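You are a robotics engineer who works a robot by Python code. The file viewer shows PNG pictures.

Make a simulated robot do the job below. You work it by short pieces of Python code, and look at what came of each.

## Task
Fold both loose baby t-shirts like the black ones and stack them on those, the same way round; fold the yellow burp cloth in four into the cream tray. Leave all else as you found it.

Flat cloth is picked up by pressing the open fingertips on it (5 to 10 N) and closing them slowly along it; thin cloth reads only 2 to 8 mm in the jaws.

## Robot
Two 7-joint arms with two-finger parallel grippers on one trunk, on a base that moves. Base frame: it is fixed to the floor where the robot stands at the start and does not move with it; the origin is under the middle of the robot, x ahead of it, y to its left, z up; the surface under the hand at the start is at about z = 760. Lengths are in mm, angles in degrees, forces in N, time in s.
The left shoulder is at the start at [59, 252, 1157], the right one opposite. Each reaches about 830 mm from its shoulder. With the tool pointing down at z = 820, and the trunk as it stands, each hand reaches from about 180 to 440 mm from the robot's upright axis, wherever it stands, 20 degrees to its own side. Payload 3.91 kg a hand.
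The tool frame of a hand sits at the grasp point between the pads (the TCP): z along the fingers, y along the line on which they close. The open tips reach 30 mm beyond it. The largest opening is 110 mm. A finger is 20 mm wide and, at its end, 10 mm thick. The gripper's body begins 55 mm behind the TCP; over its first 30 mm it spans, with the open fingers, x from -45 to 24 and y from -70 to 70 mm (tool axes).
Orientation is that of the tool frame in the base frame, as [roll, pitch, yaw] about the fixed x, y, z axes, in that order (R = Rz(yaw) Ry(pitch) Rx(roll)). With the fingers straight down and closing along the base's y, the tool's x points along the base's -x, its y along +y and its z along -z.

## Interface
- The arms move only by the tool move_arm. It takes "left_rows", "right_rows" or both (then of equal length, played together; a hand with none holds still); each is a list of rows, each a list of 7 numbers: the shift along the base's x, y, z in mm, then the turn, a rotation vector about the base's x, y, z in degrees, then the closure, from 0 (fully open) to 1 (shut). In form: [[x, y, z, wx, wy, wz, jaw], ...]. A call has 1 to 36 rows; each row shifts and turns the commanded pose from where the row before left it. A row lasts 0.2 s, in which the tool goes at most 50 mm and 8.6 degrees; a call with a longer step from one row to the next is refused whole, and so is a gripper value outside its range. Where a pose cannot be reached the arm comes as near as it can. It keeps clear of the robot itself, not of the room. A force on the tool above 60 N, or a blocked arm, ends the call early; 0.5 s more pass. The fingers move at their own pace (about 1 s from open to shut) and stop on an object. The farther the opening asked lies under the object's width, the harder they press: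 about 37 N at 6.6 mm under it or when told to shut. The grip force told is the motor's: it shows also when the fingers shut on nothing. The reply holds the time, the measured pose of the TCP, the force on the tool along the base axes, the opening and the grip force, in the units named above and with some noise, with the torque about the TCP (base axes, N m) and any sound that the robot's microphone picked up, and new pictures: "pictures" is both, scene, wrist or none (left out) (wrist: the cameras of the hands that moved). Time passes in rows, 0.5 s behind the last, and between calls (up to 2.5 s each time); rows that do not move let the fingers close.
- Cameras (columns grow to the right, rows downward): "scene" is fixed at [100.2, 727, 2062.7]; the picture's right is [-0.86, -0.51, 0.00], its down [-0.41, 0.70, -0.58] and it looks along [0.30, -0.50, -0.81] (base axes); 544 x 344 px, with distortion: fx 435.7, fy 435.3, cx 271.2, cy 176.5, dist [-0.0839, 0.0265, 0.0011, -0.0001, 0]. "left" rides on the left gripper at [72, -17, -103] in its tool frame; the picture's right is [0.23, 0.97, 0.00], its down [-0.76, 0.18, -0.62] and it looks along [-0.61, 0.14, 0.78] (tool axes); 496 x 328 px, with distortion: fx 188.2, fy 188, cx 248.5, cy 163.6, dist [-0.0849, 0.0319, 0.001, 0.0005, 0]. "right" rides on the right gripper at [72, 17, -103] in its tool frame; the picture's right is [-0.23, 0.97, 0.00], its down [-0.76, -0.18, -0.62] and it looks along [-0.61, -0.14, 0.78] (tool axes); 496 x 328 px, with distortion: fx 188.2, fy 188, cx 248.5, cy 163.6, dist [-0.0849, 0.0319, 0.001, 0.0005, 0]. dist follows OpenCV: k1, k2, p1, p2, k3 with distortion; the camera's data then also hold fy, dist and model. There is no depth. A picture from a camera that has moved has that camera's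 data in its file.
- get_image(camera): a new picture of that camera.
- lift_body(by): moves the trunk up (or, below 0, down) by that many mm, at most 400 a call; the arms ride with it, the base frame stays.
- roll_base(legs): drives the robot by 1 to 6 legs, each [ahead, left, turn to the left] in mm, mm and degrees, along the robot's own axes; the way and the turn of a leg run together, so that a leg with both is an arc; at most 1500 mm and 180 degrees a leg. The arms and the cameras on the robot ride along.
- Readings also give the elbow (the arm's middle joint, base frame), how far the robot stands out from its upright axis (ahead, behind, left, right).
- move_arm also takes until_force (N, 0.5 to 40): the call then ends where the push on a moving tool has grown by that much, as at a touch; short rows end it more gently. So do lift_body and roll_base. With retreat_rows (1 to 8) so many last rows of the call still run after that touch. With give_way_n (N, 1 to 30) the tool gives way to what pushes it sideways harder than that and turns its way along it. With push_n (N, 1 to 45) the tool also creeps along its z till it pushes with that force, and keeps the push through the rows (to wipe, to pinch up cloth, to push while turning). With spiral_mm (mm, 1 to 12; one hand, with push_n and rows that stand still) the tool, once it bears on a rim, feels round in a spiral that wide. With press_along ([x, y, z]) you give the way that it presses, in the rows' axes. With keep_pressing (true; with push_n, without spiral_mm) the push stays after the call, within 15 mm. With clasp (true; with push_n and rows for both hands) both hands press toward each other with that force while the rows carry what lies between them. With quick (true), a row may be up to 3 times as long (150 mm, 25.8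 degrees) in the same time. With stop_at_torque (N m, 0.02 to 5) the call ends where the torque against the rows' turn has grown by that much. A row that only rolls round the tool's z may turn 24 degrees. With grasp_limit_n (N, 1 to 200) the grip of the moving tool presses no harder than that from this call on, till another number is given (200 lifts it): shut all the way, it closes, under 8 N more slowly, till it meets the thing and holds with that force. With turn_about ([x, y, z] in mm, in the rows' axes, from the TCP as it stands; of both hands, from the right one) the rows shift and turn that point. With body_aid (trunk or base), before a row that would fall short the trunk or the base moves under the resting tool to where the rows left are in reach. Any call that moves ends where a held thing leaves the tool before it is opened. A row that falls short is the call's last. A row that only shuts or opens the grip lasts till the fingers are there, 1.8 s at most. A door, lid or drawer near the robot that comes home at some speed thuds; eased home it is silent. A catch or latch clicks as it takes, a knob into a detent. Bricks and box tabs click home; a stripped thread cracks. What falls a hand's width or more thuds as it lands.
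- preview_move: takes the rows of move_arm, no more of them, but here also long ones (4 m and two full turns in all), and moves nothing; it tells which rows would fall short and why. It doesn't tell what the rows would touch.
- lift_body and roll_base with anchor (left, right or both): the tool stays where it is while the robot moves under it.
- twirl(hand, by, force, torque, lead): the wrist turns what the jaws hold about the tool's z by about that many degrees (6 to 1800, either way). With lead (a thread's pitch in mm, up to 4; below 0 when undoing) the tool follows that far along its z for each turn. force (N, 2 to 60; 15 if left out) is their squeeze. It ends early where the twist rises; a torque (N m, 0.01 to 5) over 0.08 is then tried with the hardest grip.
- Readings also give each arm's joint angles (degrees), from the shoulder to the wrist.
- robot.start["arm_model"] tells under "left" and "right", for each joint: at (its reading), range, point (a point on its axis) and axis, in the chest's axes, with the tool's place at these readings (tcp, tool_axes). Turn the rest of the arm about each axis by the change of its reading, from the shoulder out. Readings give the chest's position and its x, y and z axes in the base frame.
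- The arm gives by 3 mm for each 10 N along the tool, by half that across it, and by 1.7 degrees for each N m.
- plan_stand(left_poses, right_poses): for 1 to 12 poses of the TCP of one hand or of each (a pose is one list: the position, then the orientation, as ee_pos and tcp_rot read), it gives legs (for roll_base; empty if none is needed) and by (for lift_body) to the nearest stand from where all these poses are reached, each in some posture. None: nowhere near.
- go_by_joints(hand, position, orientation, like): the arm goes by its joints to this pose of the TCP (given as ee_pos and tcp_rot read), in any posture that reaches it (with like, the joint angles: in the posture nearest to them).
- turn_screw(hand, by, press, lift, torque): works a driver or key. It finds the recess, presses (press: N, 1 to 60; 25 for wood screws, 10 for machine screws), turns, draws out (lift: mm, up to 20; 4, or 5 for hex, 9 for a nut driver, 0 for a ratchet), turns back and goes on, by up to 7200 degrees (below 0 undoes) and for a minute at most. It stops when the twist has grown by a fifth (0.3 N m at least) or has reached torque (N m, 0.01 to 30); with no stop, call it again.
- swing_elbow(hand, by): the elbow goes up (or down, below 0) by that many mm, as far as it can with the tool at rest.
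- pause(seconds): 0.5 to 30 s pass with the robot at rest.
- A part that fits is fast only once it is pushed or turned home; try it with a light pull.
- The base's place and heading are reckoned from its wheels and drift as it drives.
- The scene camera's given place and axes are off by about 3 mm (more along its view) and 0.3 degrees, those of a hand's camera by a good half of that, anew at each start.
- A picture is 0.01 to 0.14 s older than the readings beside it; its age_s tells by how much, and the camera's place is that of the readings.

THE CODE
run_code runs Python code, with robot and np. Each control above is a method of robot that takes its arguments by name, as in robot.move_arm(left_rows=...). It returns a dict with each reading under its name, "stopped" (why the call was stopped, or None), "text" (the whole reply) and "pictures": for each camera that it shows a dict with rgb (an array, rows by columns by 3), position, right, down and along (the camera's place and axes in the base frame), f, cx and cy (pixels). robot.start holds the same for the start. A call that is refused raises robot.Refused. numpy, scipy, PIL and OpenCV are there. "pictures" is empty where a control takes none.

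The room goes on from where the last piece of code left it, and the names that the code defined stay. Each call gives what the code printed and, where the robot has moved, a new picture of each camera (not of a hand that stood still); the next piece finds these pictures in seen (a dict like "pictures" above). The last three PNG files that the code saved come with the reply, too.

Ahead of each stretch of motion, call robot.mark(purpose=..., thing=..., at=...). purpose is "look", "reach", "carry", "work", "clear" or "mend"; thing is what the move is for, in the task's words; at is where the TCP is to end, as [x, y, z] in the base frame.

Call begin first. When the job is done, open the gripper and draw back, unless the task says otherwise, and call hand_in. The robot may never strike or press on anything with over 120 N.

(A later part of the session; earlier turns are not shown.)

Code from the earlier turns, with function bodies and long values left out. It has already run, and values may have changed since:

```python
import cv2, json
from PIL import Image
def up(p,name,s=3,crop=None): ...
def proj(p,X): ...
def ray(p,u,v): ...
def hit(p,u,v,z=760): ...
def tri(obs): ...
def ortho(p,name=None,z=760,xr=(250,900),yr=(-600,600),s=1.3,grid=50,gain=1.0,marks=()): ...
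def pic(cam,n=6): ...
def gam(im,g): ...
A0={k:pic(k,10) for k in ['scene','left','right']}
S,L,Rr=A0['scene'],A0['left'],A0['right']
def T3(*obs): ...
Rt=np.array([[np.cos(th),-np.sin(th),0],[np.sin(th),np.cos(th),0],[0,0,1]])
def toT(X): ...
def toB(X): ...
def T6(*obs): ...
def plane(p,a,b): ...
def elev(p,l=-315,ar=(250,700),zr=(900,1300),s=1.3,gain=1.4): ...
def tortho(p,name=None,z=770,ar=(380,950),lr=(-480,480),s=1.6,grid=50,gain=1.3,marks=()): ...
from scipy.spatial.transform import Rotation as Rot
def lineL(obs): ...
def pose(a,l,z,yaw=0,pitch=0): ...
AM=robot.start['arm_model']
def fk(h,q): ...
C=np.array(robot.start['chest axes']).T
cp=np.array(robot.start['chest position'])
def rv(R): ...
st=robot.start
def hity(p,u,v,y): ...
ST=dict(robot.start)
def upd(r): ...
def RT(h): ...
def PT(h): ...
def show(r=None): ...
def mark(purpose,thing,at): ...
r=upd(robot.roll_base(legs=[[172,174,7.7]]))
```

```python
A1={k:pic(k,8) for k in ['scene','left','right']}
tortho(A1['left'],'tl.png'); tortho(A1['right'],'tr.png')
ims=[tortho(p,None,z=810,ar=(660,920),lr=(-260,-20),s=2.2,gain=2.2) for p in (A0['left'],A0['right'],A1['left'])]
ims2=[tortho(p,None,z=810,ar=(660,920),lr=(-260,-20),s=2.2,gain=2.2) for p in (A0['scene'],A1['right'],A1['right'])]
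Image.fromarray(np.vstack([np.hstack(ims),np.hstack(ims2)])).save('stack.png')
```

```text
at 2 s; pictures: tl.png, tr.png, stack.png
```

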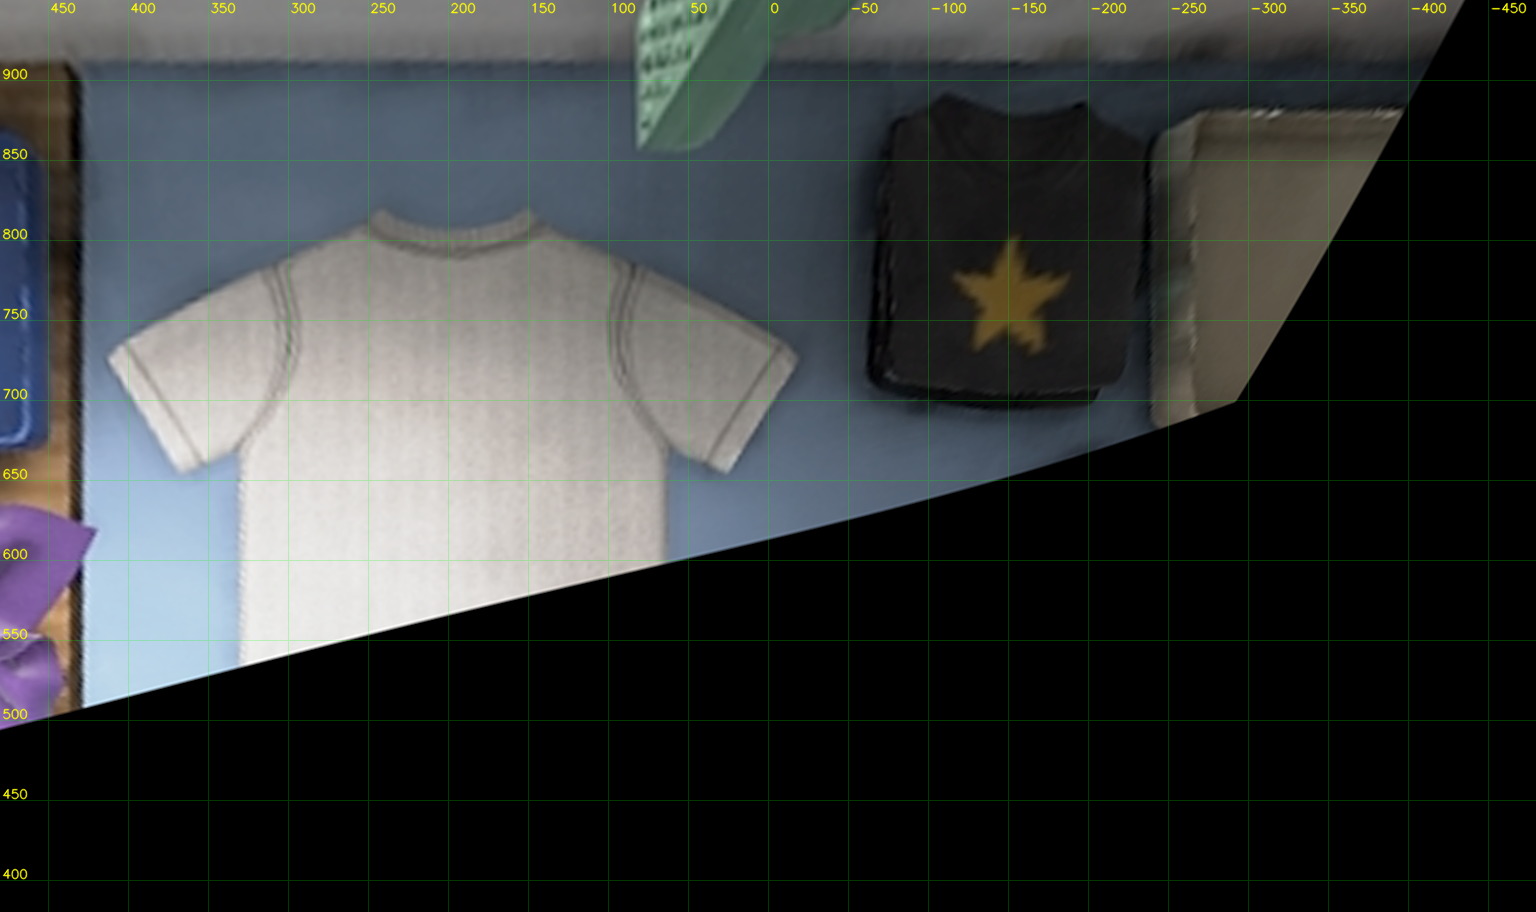

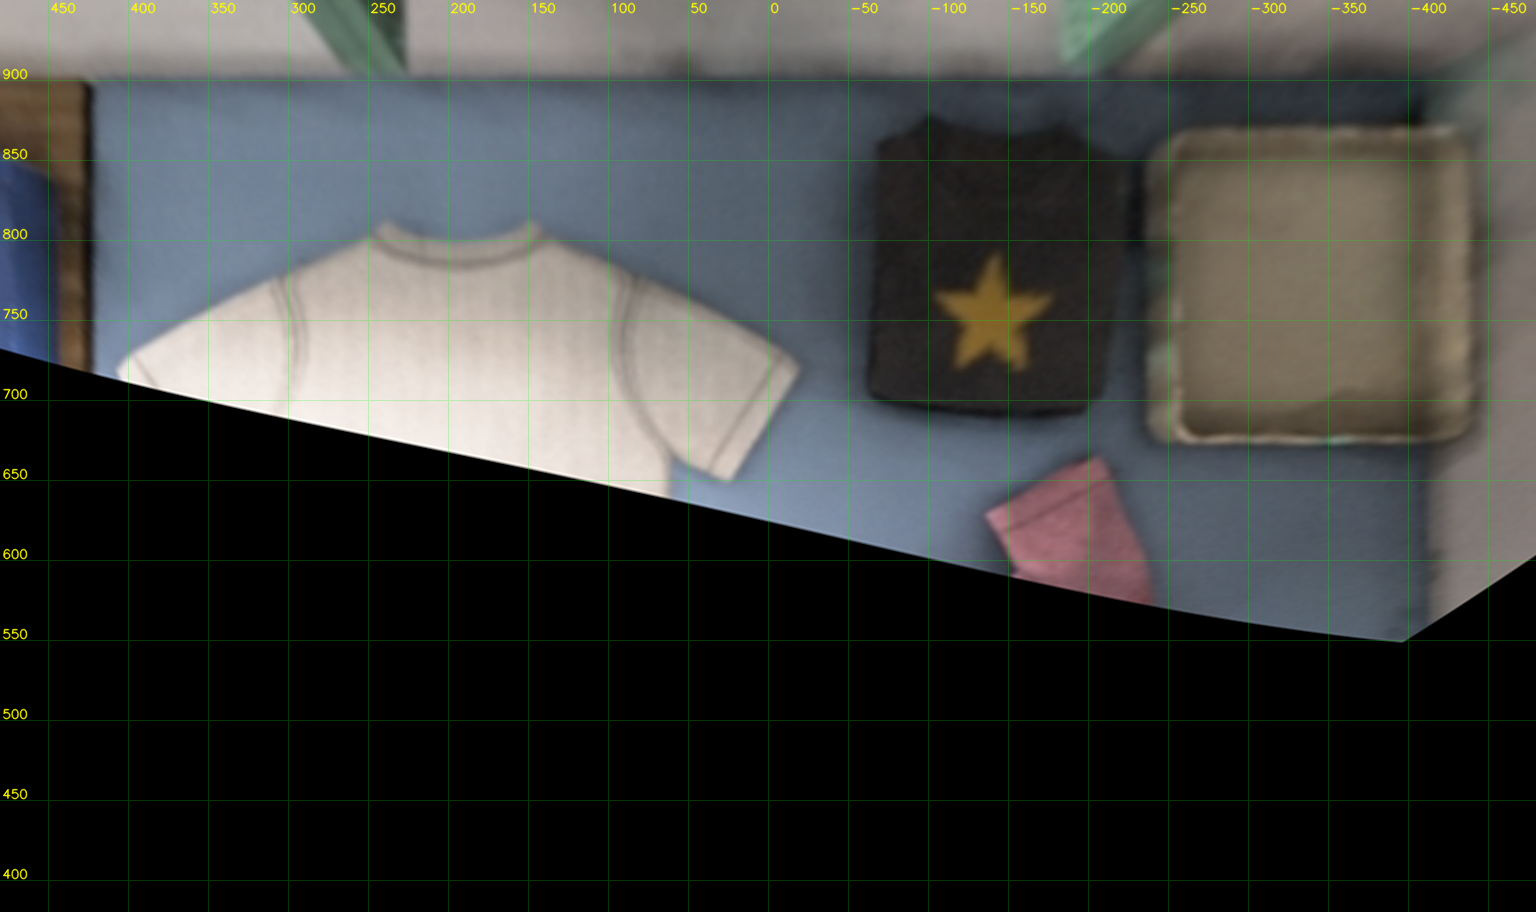

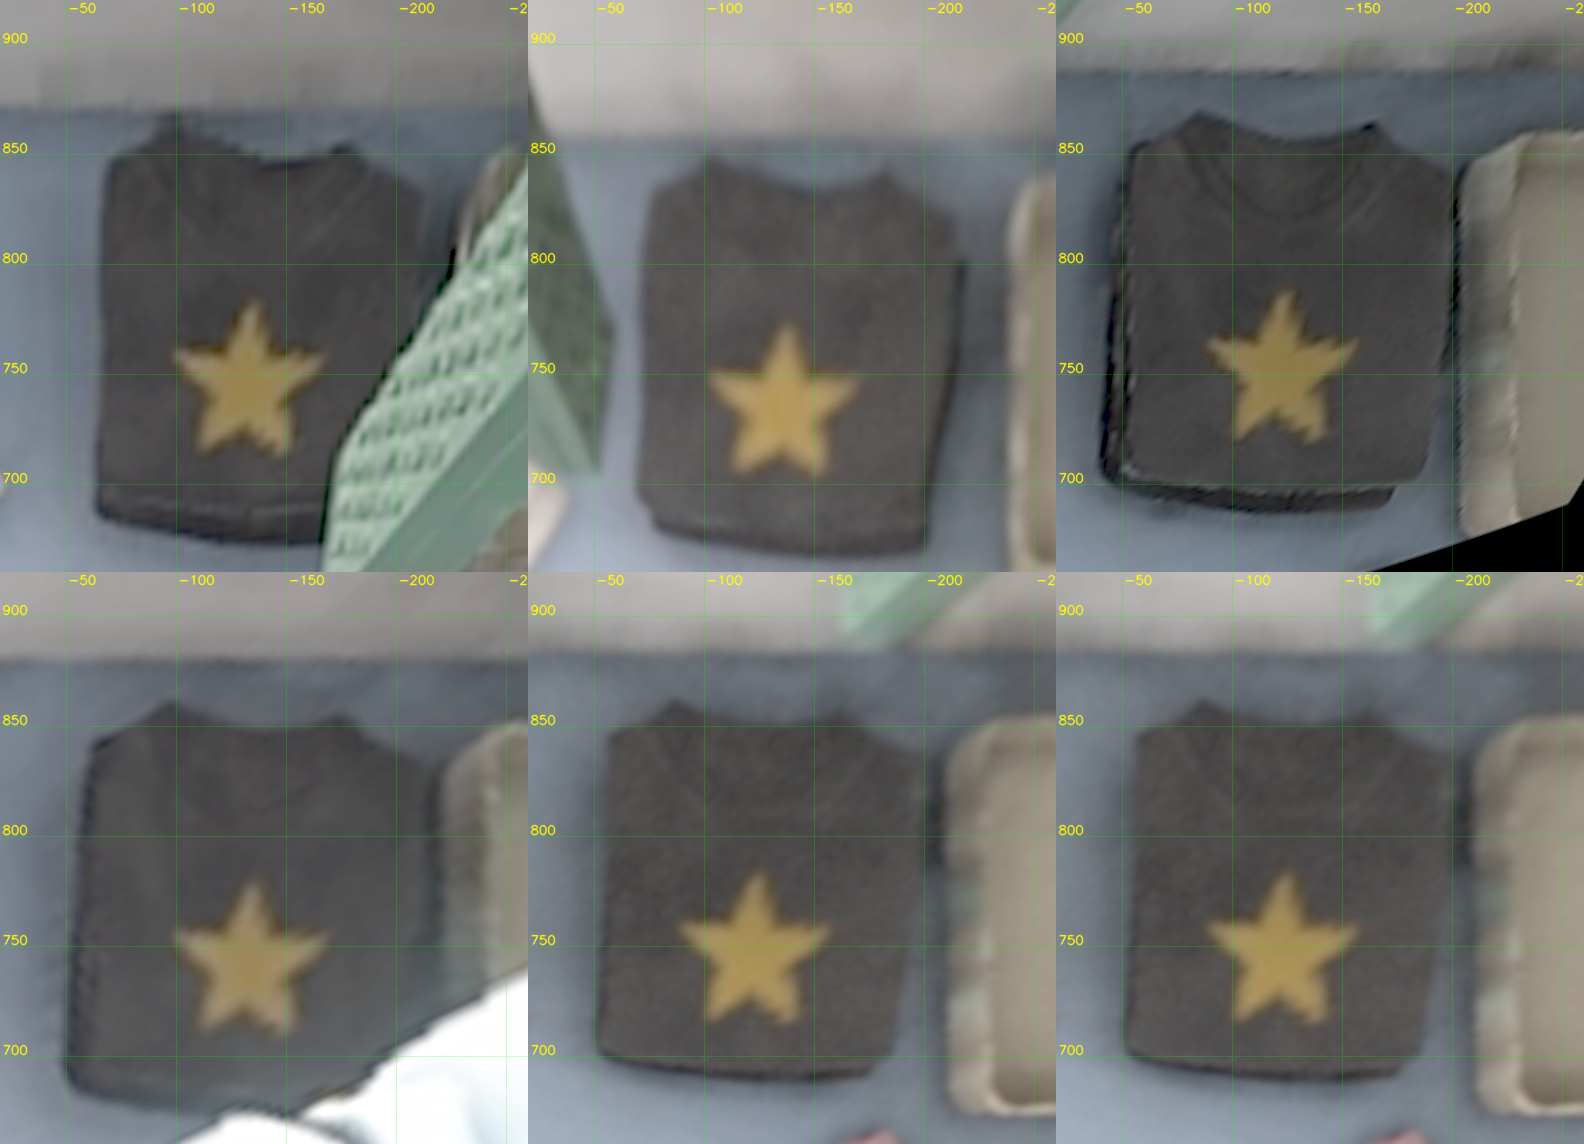

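```python
from scipy.interpolate import PchipInterpolator, CubicSpline
from scipy.spatial.transform import RotationSpline, Slerp
D=np.diag([-1.,1,-1])
def ori(yaw=0,fa=0,fl=0):
    return Rot.from_rotvec([fl,-fa,0],degrees=True).as_matrix()@Rot.from_euler('z',yaw,degrees=True).as_matrix()@D
def J(w): return float(np.clip(1-w/110,0,1))
JAW={'left':0.,'right':0.}
def cur(h): return (PT(h),RT(h),JAW[h])
def curve(wps,start,ts=None):
    W=[start]+list(wps); n=len(W)
    ts=np.linspace(0,1,n) if ts is None else np.r_[0,ts]
    P=np.array([w[0] for w in W],float); Jw=np.array([w[2] for w in W],float)
    fp=PchipInterpolator(ts,P,axis=0); sl=Slerp(ts,Rot.from_matrix(np.array([w[1] for w in W])))
    return lambda s:(fp(s),sl(np.clip(s,0,1)).as_matrix(),float(np.interp(s,ts,Jw)))
def sample(f,N,ease):
    u=np.linspace(0,1,N+1); s=(1-ease)*u+ease*(3*u*u-2*u**3)
    return [f(x) for x in s]
def rows_of(S_):
    out=[]
    for (p0,R0,_),(p1,R1,j) in zip(S_[:-1],S_[1:]):
        out.append([float(x) for x in list(toB(p1-p0))+list(toB(rv(R1@R0.T)))+[np.clip(j,0,1)]])
    return out
def plan(left=None,right=None,ts=None,v=42,w=8,ease=0.6,N=None,start=None):
    fs={h:curve(x,(start or {}).get(h) or cur(h),ts) for h,x in(('left',left),('right',right)) if x}
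    for n in ([N] if N else range(1,200)):
        R={h:rows_of(sample(f,n,ease)) for h,f in fs.items()}
        if all(np.linalg.norm(r[:3])<=v and np.linalg.norm(r[3:6])<=w for x in R.values() for r in x): break
    return {h+'_rows':x for h,x in R.items()}
def cat(*ps):
    return {k:sum((p[k] for p in ps),[]) for k in ps[0]}
def pv(p):
    p=dict(p)
    while len(next(iter(p.values())))>36:   # merge neighbours for a long preview
        for k,x in p.items():
            y=[]
            for i in range(0,len(x),2):
                g=x[i:i+2]; R=np.eye(3)
                for r in g: R=Rot.from_rotvec(r[3:6],degrees=True).as_matrix()@R
                y.append([float(t) for t in list(np.sum([r[:3] for r in g],0))+list(rv(R))+[g[-1][6]]])
            p[k]=y
    t=robot.preview_move(**p)['text']; print(len(next(iter(p.values()))),'rows:',t); return t
def run(p,quiet=False,**kw):
    n=len(next(iter(p.values())))
    for i in range(0,n,36):
        r=upd(robot.move_arm(**{k:x[i:i+36] for k,x in p.items()},**kw))
        for k,x in p.items(): JAW[k[:-5]]=x[i:i+36][-1][6]
        if r.get('stopped'): break
    if not quiet: show(r)
    return r
def V(*x): return np.array(x,float)
nL=V(-0.53,0.85,0); EL=V(704,398,0); ER=V(482,329,0)
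gl=EL-9*nL; gr=ER-V(0,9,0)
p1=plan(left=[(V(695,350,1020),ori(16),J(70)),(gl+V(0,0,825),ori(32),J(44))],
        right=[(V(550,130,1020),ori(0),J(70)),(gr+V(0,0,825),ori(0),J(44))])
pv(p1)
e={'left':(gl+V(0,0,825),ori(32),J(44)),'right':(gr+V(0,0,825),ori(0),J(44))}
p2=plan(left=[(V(720,370,798),ori(32),1),(V(720,266,880),ori(0,0,15),1),(V(720,160,805),ori(-20,0,35),1)],
        right=[(V(482,300,798),ori(0),1),(V(482,266,830),ori(0,0,15),1),(V(482,225,805),ori(0,0,35),1)],start=e)
pv(cat(p1,p2))
```

```text
16 rows: every row is in reach
34 rows: left hand would fall short: row 33, 34 (row 33: the arm would meet the robot's body; short by 9.0 mm and 2.0 degrees; the last pose is in reach with the trunk moved by -150.0 mm; with body_aid the robot looks for a place from which the rows are in reach)
at 2 s; pictures: scene
```

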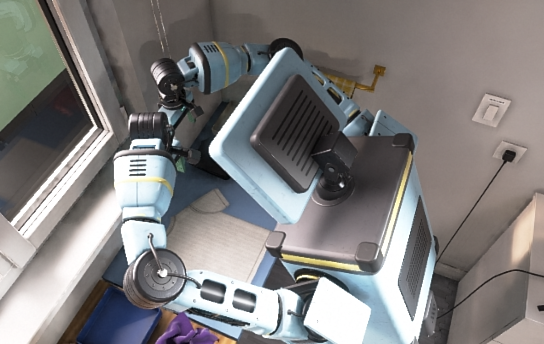

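```python
for fl,yaw,fa,flr in [(25,-20,0,35),(25,0,0,35),(35,0,15,35),(35,0,0,35),(20,0,10,25),(30,-10,15,25)]:
    p2=plan(left=[(V(720,370,798),ori(32),1),(V(720,266,880),ori(10,fa/2,fl/2),1),(V(720,160,805),ori(yaw,fa,fl),1)],
        right=[(V(482,300,798),ori(0),1),(V(482,266,830),ori(0,0,flr/2),1),(V(482,225,805),ori(0,0,flr),1)],start=e)
    print(fl,yaw,fa,flr);pv(cat(p1,p2))
```

```text
25 -20 0 35
32 rows: every row is in reach
25 0 0 35
32 rows: every row is in reach
35 0 15 35
32 rows: every row is in reach
35 0 0 35
32 rows: left hand would fall short: row 31, 32 (row 31: the arm would meet the robot's body; short by 10.0 mm and 1.0 degrees; the last pose is in reach with the trunk moved by -150.0 mm; with body_aid the robot looks for a place from which the rows are in reach)
20 0 10 25
32 rows: every row is in reach
30 -10 15 25
32 rows: every row is in reach
at 2 s; pictures: scene
```

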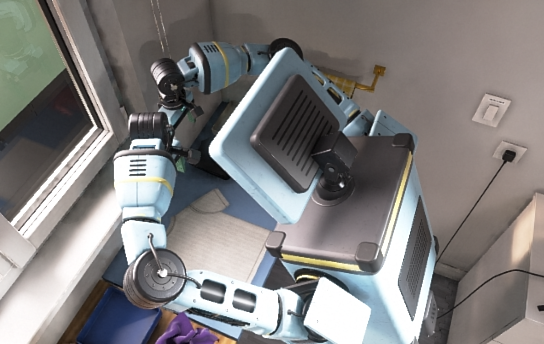

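```python
mark('reach','white baby t-shirt',gl+V(0,0,825))
r=run(p1)
B={k:pic(k,4) for k in ['left','right']}
def tips(h):
    R=RT(h);P=PT(h);w=ST[h+'_grip_width']
    return [P+R@V(x,s*w/2,30) for s in(-1,1) for x in(-10,10)]
a=tortho(B['left'],None,ar=(600,850),lr=(230,480),s=3,marks=tips('left'))
b=tortho(B['right'],None,ar=(400,650),lr=(190,440),s=3,marks=tips('right'))
Image.fromarray(np.hstack([a,b])).save('v.png')
```

```text
left P [710.  391.  824.3] z [-0.  0. -1.] y [-0.53  0.85  0.  ] F [-0.2  0.2  0.1] w 44.8 g 0.2 elb [ 520.  599. 1140.] q [ 114.   37. -114.   91.  -91.   66.  -94.]
right P [483.1 321.  824.8] z [-0. -0. -1.] y [-0.  1. -0.] F [-0.1 -0.2 -0.1] w 45.1 g 0.0 elb [ 540.   20. 1044.] q [  95.  -13.  -99.   91. -109.   86.  -74.]
t 6.8 base [161.8, 191.8, 8.0] chest [ 223.  167. 1165.]
  > left joints allow a turn about the tool's z of: [70.0, -260.0]
  > right joints allow a turn about the tool's z of: [230.0, -100.0]
at 7 s; pictures: scene, right, left, v.png
```

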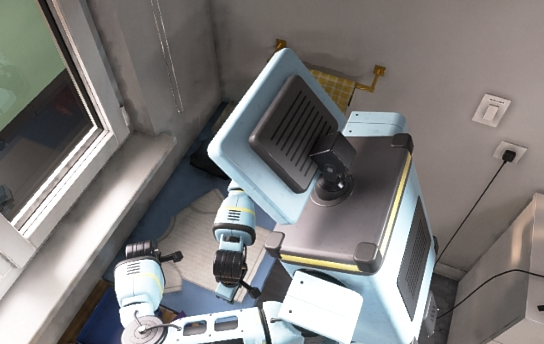

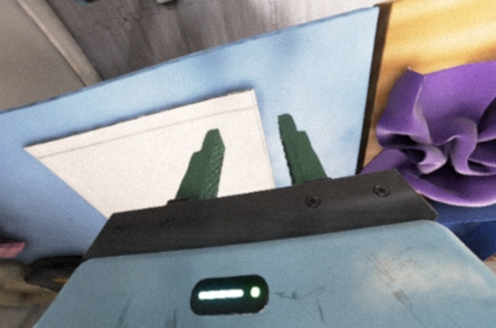

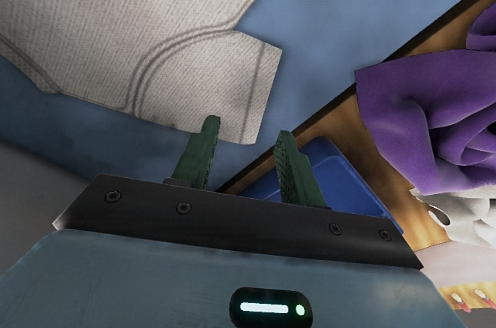

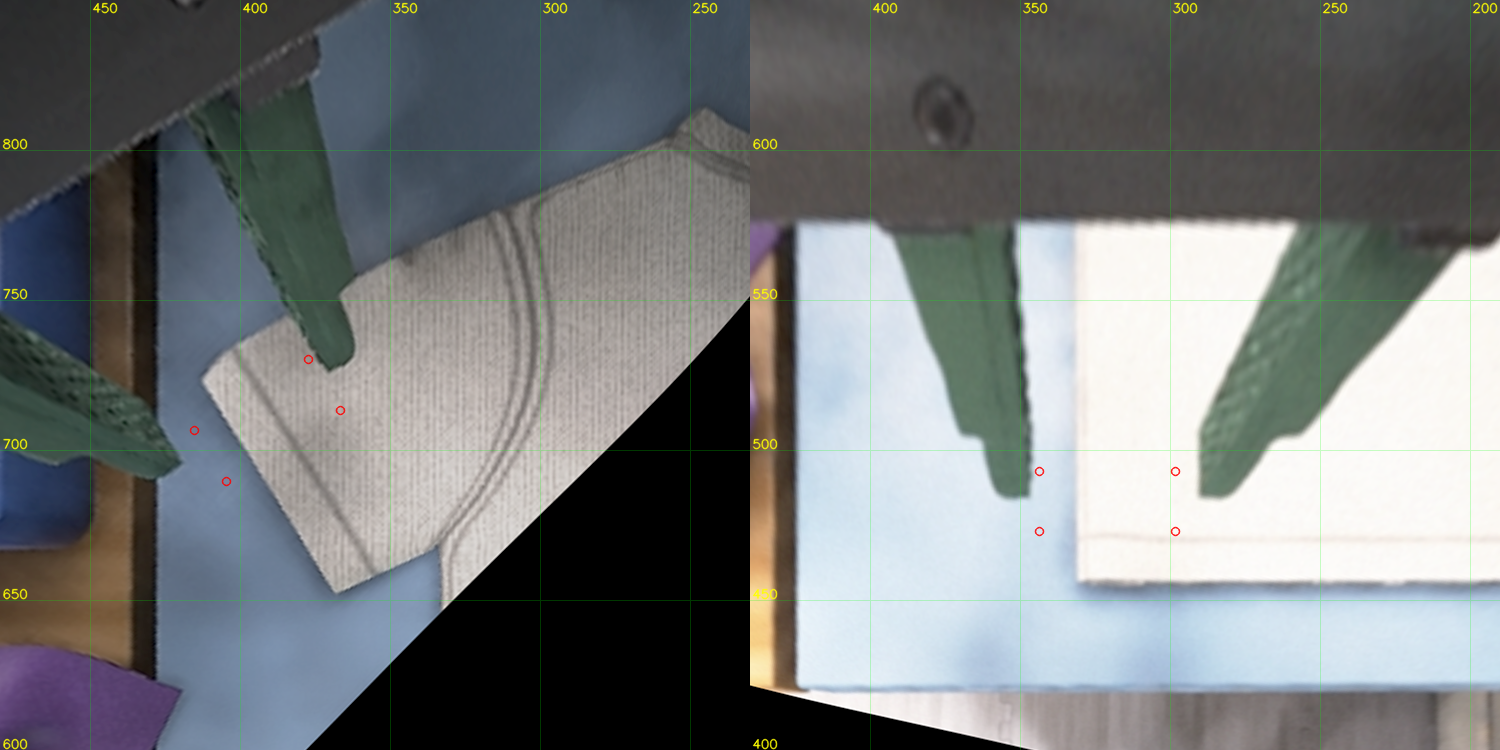

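```python
def pinch(hands,w0,shift=None,f=7,n_still=4,n_close=7,**kw):
    p={}
    for h in hands:
        s=toB(shift[h])/n_close if shift and h in shift else np.zeros(3)
        w=w0[h] if isinstance(w0,dict) else w0
        rows=[[0,0,0,0,0,0,J(w)] for _ in range(n_still)]
        rows+=[[float(s[0]),float(s[1]),0,0,0,0,J(w*(1-(i+1)/n_close))] for i in range(n_close)]
        rows+=[[0,0,0,0,0,0,1.]]
        p[h+'_rows']=rows
    return run(p,push_n=f,**kw)
mark('reach','white baby t-shirt',V(707,390,798))
run(plan(left=[(V(707,390,806),ori(32),J(44))],right=[(V(477,322,806),ori(0),J(44))],N=3),quiet=True)
r=pinch(['left','right'],44,shift={'left':-14*nL,'right':V(0,-14,0)})
def wr(hands=('left','right'),crop=(130,40,370,220),s=3.3,g=1.2,n=3,name='w.png'):
    global B
    B={k:pic(k,n) for k in hands}
    Image.fromarray(np.hstack([cv2.resize(gam(B[k]['rgb'][crop[1]:crop[3],crop[0]:crop[2]],g),None,fx=s,fy=s,interpolation=cv2.INTER_CUBIC)[::-1,::-1] for k in hands])).save(name)
wr()
```

```text
left P [714.8 379.1 791.2] z [ 0.01 -0.   -1.  ] y [-0.53  0.85 -0.01] F [-0.4  1.5  6.6] w 2.2 g 31.0 elb [ 527.  583. 1119.] q [ 110.   34. -114.   86.  -93.   63.  -94.]
right P [476.8 309.6 789.8] z [ 0.    0.01 -1.  ] y [-0.    1.    0.01] F [0.3 1.7 7.3] w 0.4 g 1.1 elb [ 537.   10. 1027.] q [  92.  -11. -102.   92. -113.   83.  -73.]
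t 10.7 base [161.8, 191.9, 8.0] chest [ 222.  167. 1165.]
  > left joints allow a turn about the tool's z of: [70.0, -270.0]
  > right joints allow a turn about the tool's z of: [240.0, -100.0]
at 11 s; pictures: scene, right, left, w.png
```

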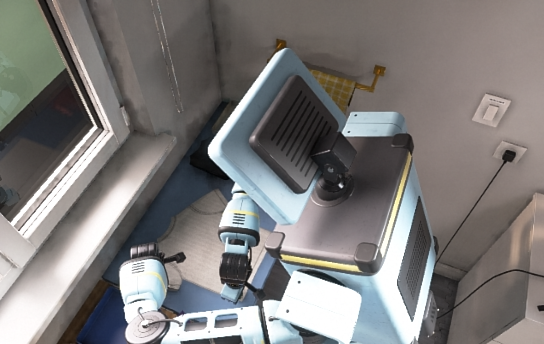

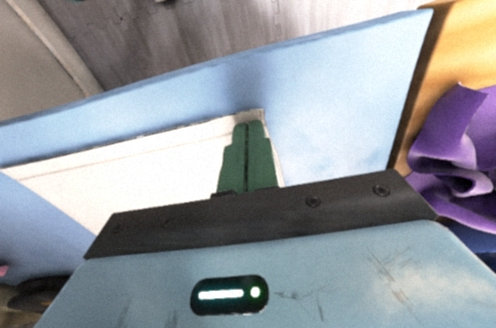

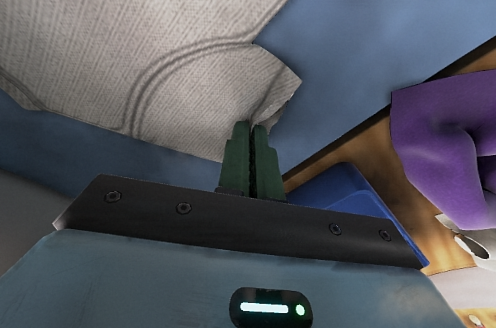

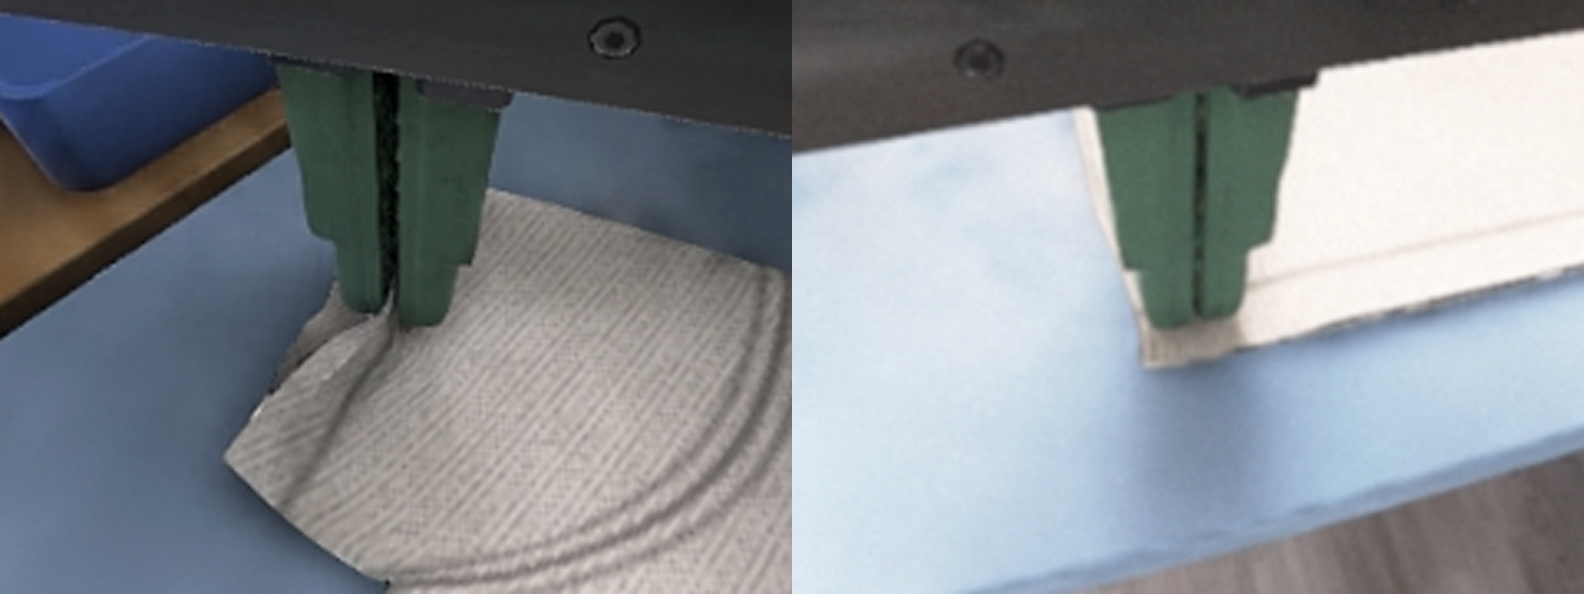

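```python
mark('mend','white baby t-shirt',V(494,319,791))
p=plan(right=[(V(480,311,812),ori(-15),J(15)),(V(492,318,814),ori(-75),J(48)),(V(494,319,799),ori(-90),J(48))],w=8.4,ease=0.3)
pv(p); run(p,quiet=True)
r=pinch(['right'],48,shift={'right':V(8,0,0)},f=8,n_still=3,n_close=8)
wr()
```

```text
25 rows: every row is in reach
left P [714.9 378.6 791.3] z [ 0.01 -0.01 -1.  ] y [-0.53  0.85 -0.01] F [-0.1  1.1  5.2] w 2.2 g 31.2 elb [ 527.  583. 1119.] q [ 110.   34. -114.   86.  -93.   63.  -94.]
right P [501.7 317.6 789.7] z [-0.01  0.01 -1.  ] y [ 1.    0.   -0.01] F [-1.3 -1.3  9.7] w 3.7 g 37.2 elb [516.   9. 986.] q [  83.  -11.  -92.   86. -121.   91.    7.]
t 18.5 base [161.8, 191.8, 8.0] chest [ 223.  167. 1165.]
  > right joints allow a turn about the tool's z of: [150.0, -180.0]
at 19 s; pictures: scene, right, w.png
```

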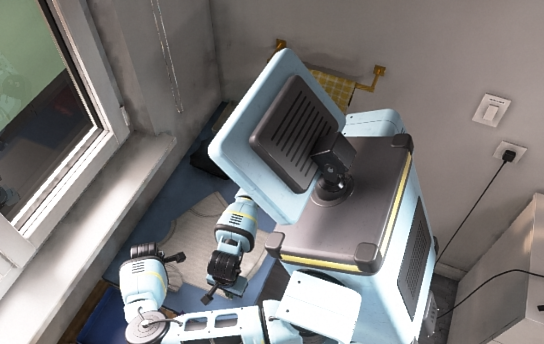

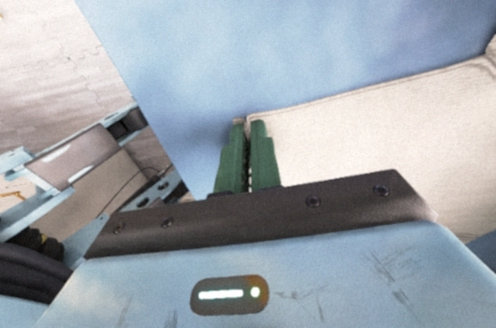

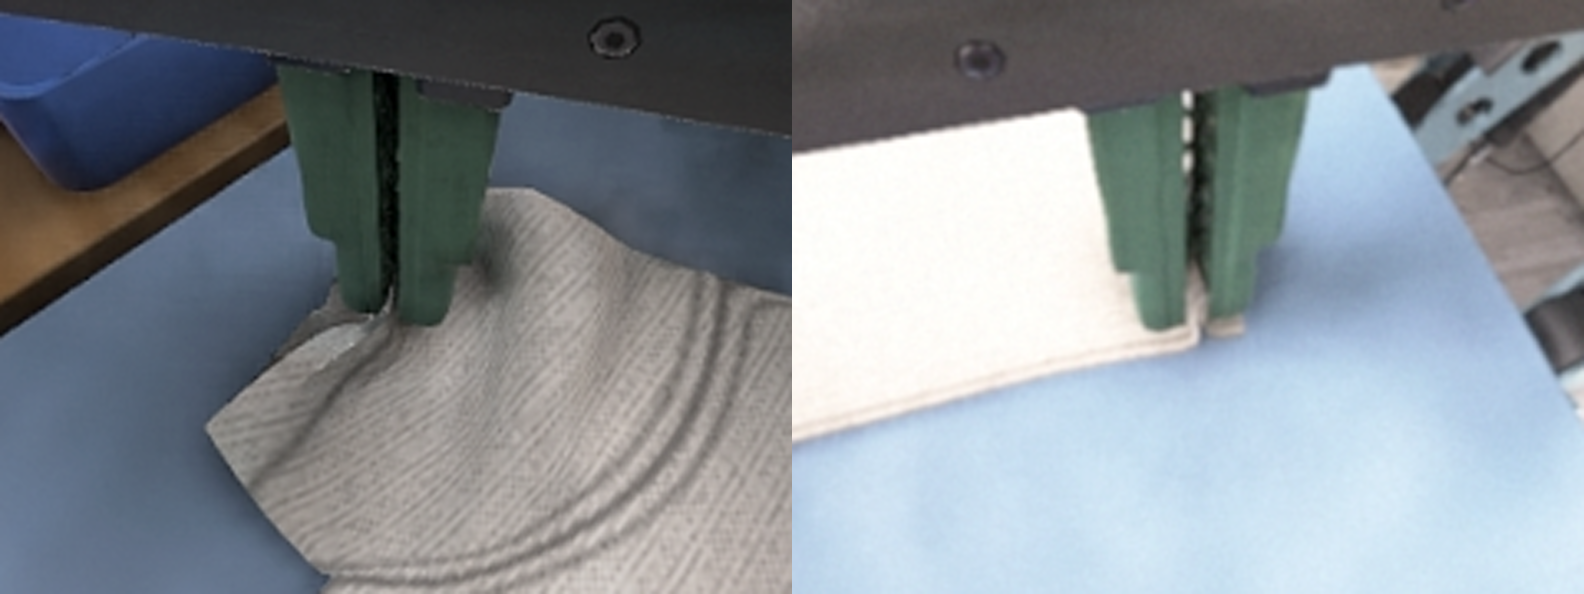

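```python
def plan(left=None,right=None,ts=None,v=42,w=8.3,N=None,start=None,ramp=1.5):
    fs={h:curve(x,(start or {}).get(h) or cur(h),ts) for h,x in(('left',left),('right',right)) if x}
    ss=np.linspace(0,1,241); cost=np.full(240,1e-4)
    for f in fs.values():
        Q=[f(s) for s in ss]
        dp=np.linalg.norm(np.diff([q[0] for q in Q],axis=0),axis=1)/v
        dr=np.array([np.linalg.norm(rv(b[1]@a[1].T)) for a,b in zip(Q[:-1],Q[1:])])/w
        dj=np.abs(np.diff([q[2] for q in Q]))/0.25
        cost=np.maximum.reduce([cost,dp,dr,dj])
    cum=np.r_[0,np.cumsum(cost)]
    n=N or int(np.ceil(cum[-1]))
    while True:
        k=np.arange(n)+0.5; sp=np.minimum(1,np.minimum(k,n-k)/ramp) if ramp else np.ones(n)
        u=np.r_[0,np.cumsum(sp)]/sp.sum()
        R={h+'_rows':rows_of([f(s) for s in np.interp(u*cum[-1],cum,ss)]) for h,f in fs.items()}
        if N or all(np.linalg.norm(r[:3])<=v+0.2 and np.linalg.norm(r[3:6])<=w+0.2 for x in R.values() for r in x): return R
        n+=1
Sx=pic('scene',6)
a=tortho(Sx,None,z=764,ar=(400,880),lr=(-60,460),s=1.5)
b=tortho(B['left'],None,z=764,ar=(400,880),lr=(-60,460),s=1.5)
c=tortho(B['right'],None,z=764,ar=(400,880),lr=(-60,460),s=1.5)
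Image.fromarray(np.hstack([a,b])).save('v.png');Image.fromarray(c).save('v2.png')
```

```text
at 19 s; pictures: v.png, v2.png
```

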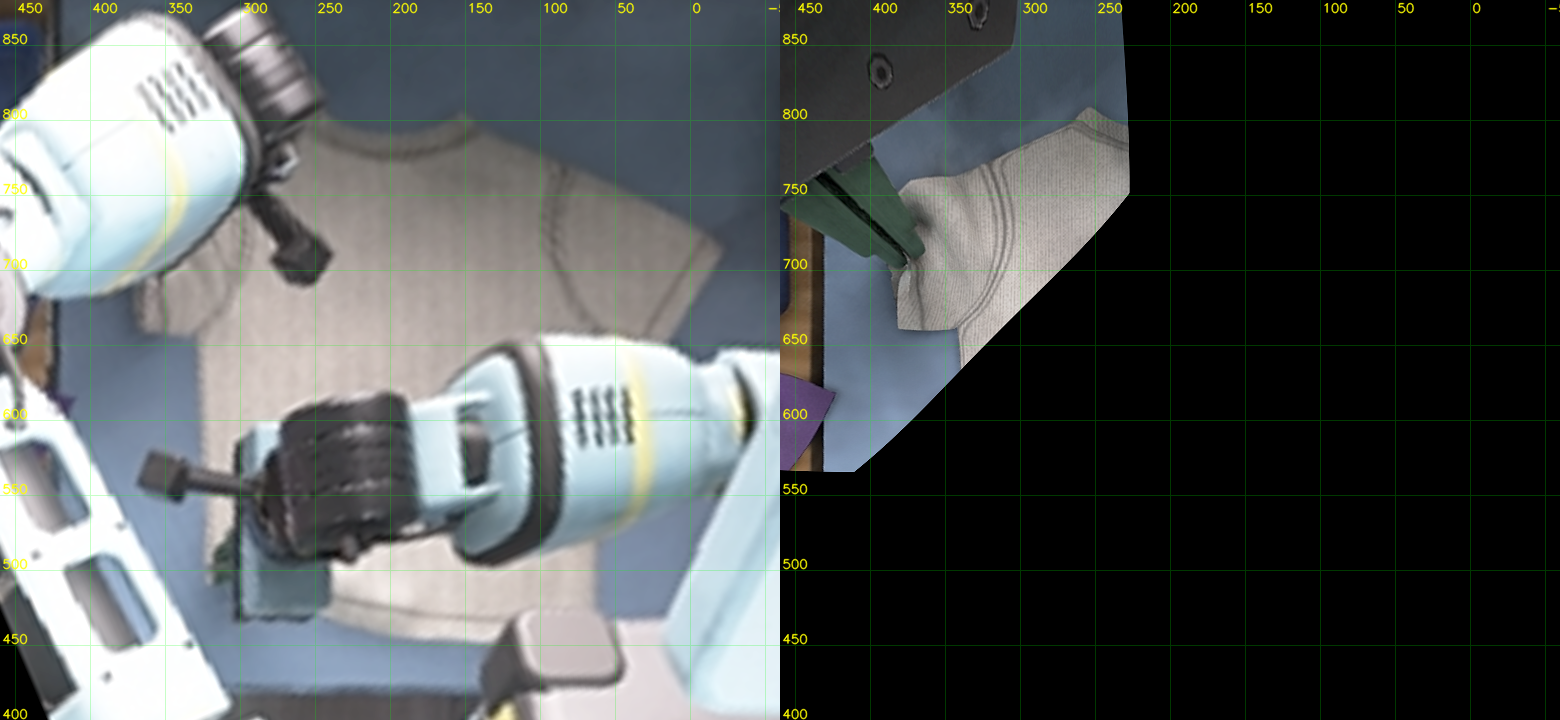

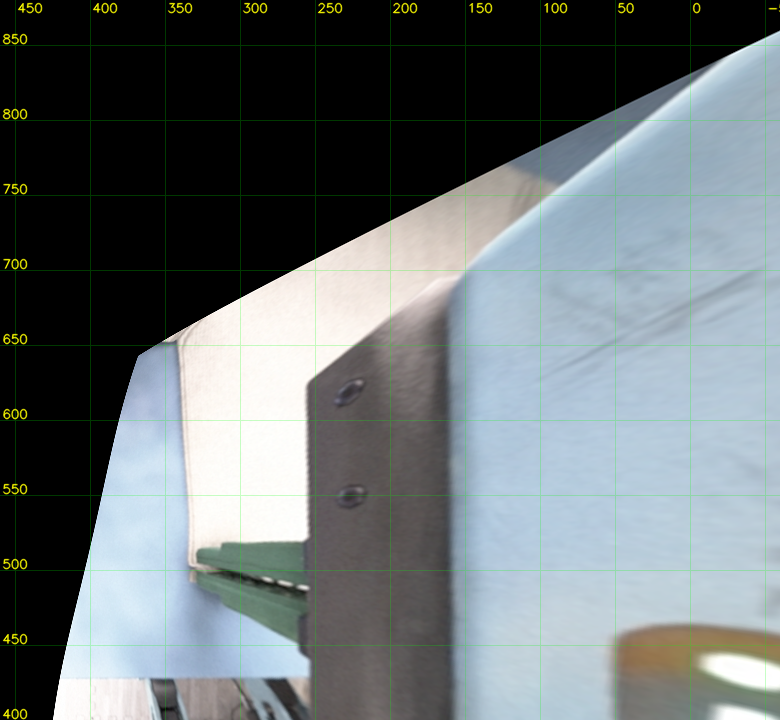

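```python
def tip(a,l,z,R,j): return (V(a,l,z)-30*R[:,2],R,j)
def TIP(h): return PT(h)+30*RT(h)[:,2]
p=plan(left=[tip(712,355,825,ori(22,2,5),1),tip(709,280,868,ori(8,5,14),1),tip(707,200,835,ori(-6,8,23),1),tip(706,158,780,ori(-15,12,30),1)],
       right=[tip(502,305,788,ori(-90,0,8),1),tip(503,274,806,ori(-90,0,20),1),tip(503,247,798,ori(-90,0,33),1),tip(503,235,783,ori(-90,0,42),1)],v=26)
if 'every' in pv(p):
    mark('work','white baby t-shirt',V(700,143,805))
    r=run(p); wr(crop=(90,0,410,240),s=2.5)
    up(pic('scene',4),'s.png',6,crop=(110,150,300,330))
```

```text
14 rows: every row is in reach
left P [699.9 143.6 801.6] z [ 0.2   0.5  -0.84] y [0.21 0.82 0.54] F [-0.1  0.5 -0.1] w 2.2 g 30.8 elb [ 546.  300. 1096.] q [ 106.  -17. -120.   55. -101.   89. -119.]
right P [503.8 214.5 802. ] z [ 0.    0.67 -0.74] y [ 1.   -0.01 -0.  ] F [0.3 0.1 0.6] w 3.7 g 37.3 elb [ 461. -218.  941.] q [  69.   29.  -83.  119. -130.   52.   -4.]
t 21.7 base [161.8, 191.9, 8.1] chest [ 223.  167. 1165.]
  > left joints allow a turn about the tool's z of: [20.0, -300.0]
  > right joints allow a turn about the tool's z of: [220.0, -230.0]
at 22 s; pictures: scene, right, left, w.png, s.png
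```

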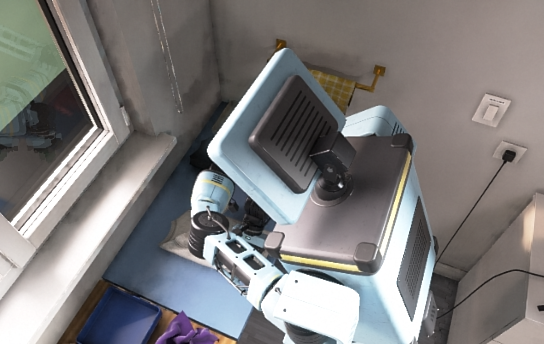

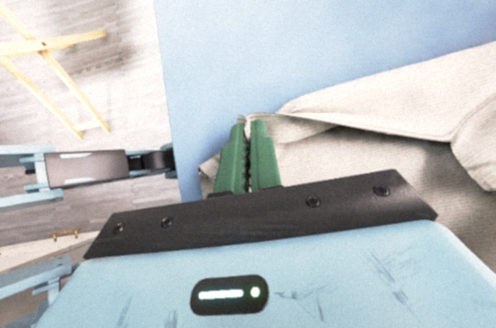

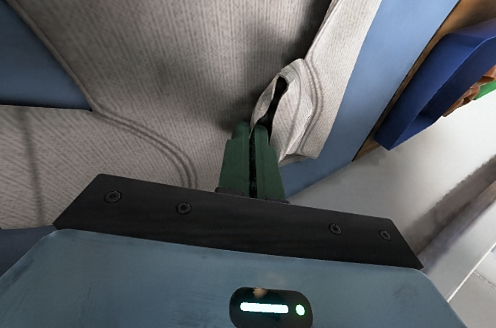

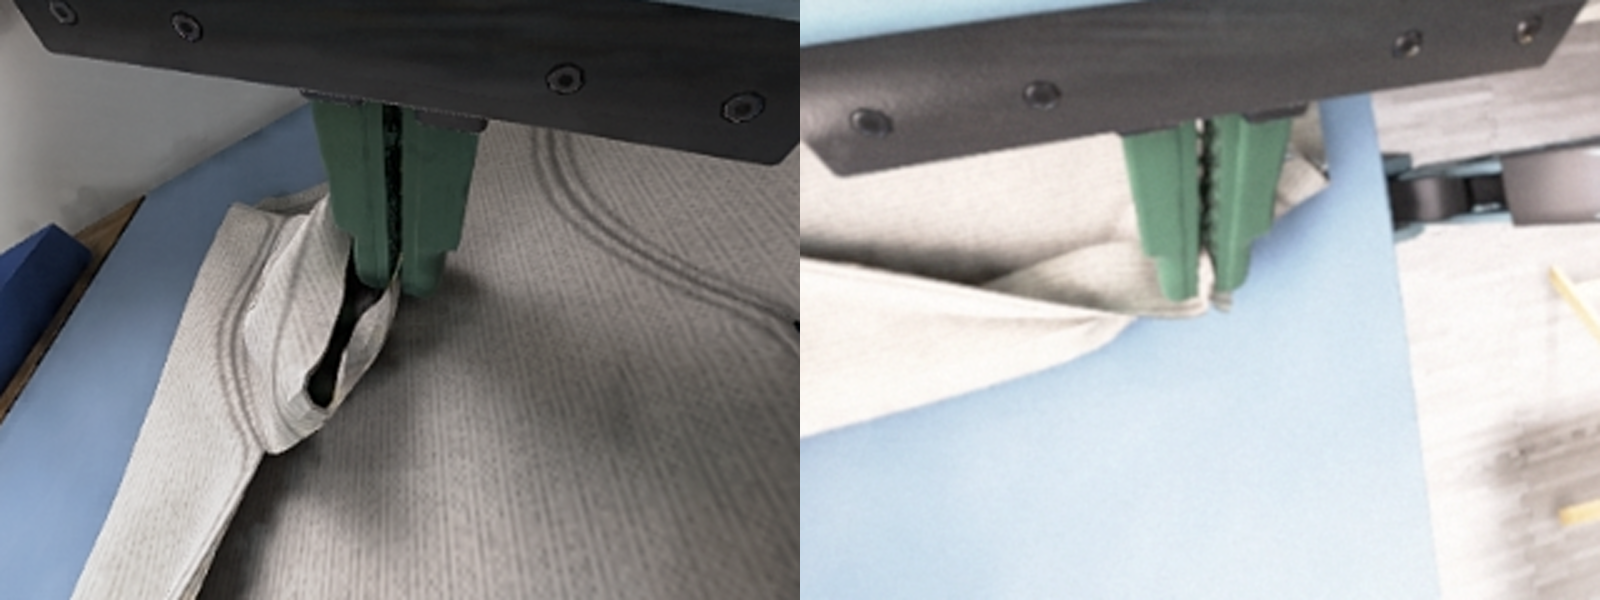

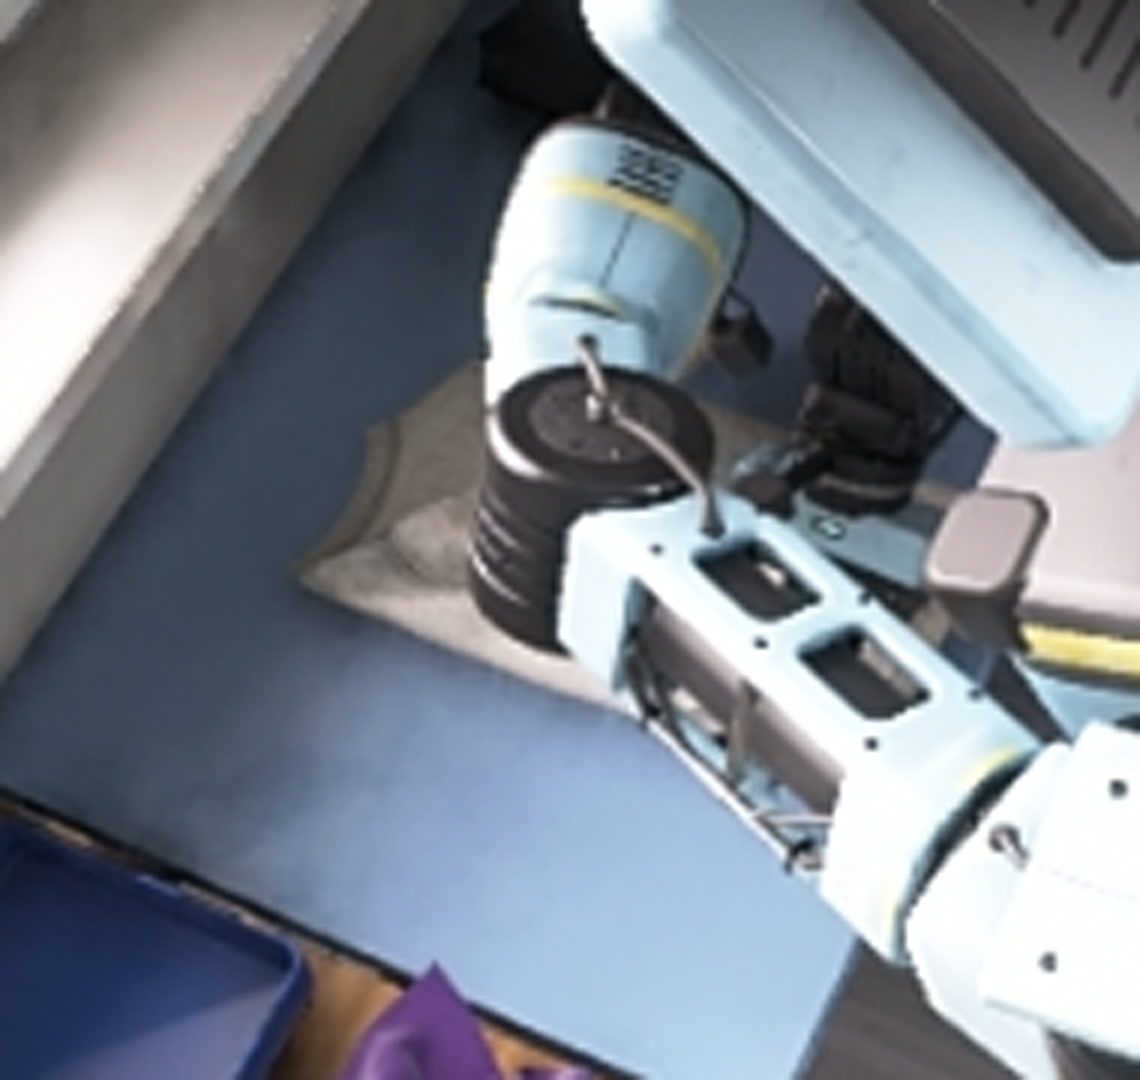

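```python
Sx=pic('scene',6)
a=tortho(Sx,None,z=766,ar=(400,880),lr=(-60,460),s=1.5)
b=tortho(B['left'],None,z=770,ar=(400,880),lr=(-60,460),s=1.5)
c=tortho(B['right'],None,z=770,ar=(400,720),lr=(60,380),s=2.6,gain=0.7,marks=tips('right'))
Image.fromarray(np.hstack([a,b])).save('v.png');Image.fromarray(c).save('v2.png')
up(gam(B['right']['rgb'],0.6)[::-1,::-1],'r.png',4,crop=(0,90,330,300))
```

```text
at 22 s; pictures: v.png, v2.png, r.png
```

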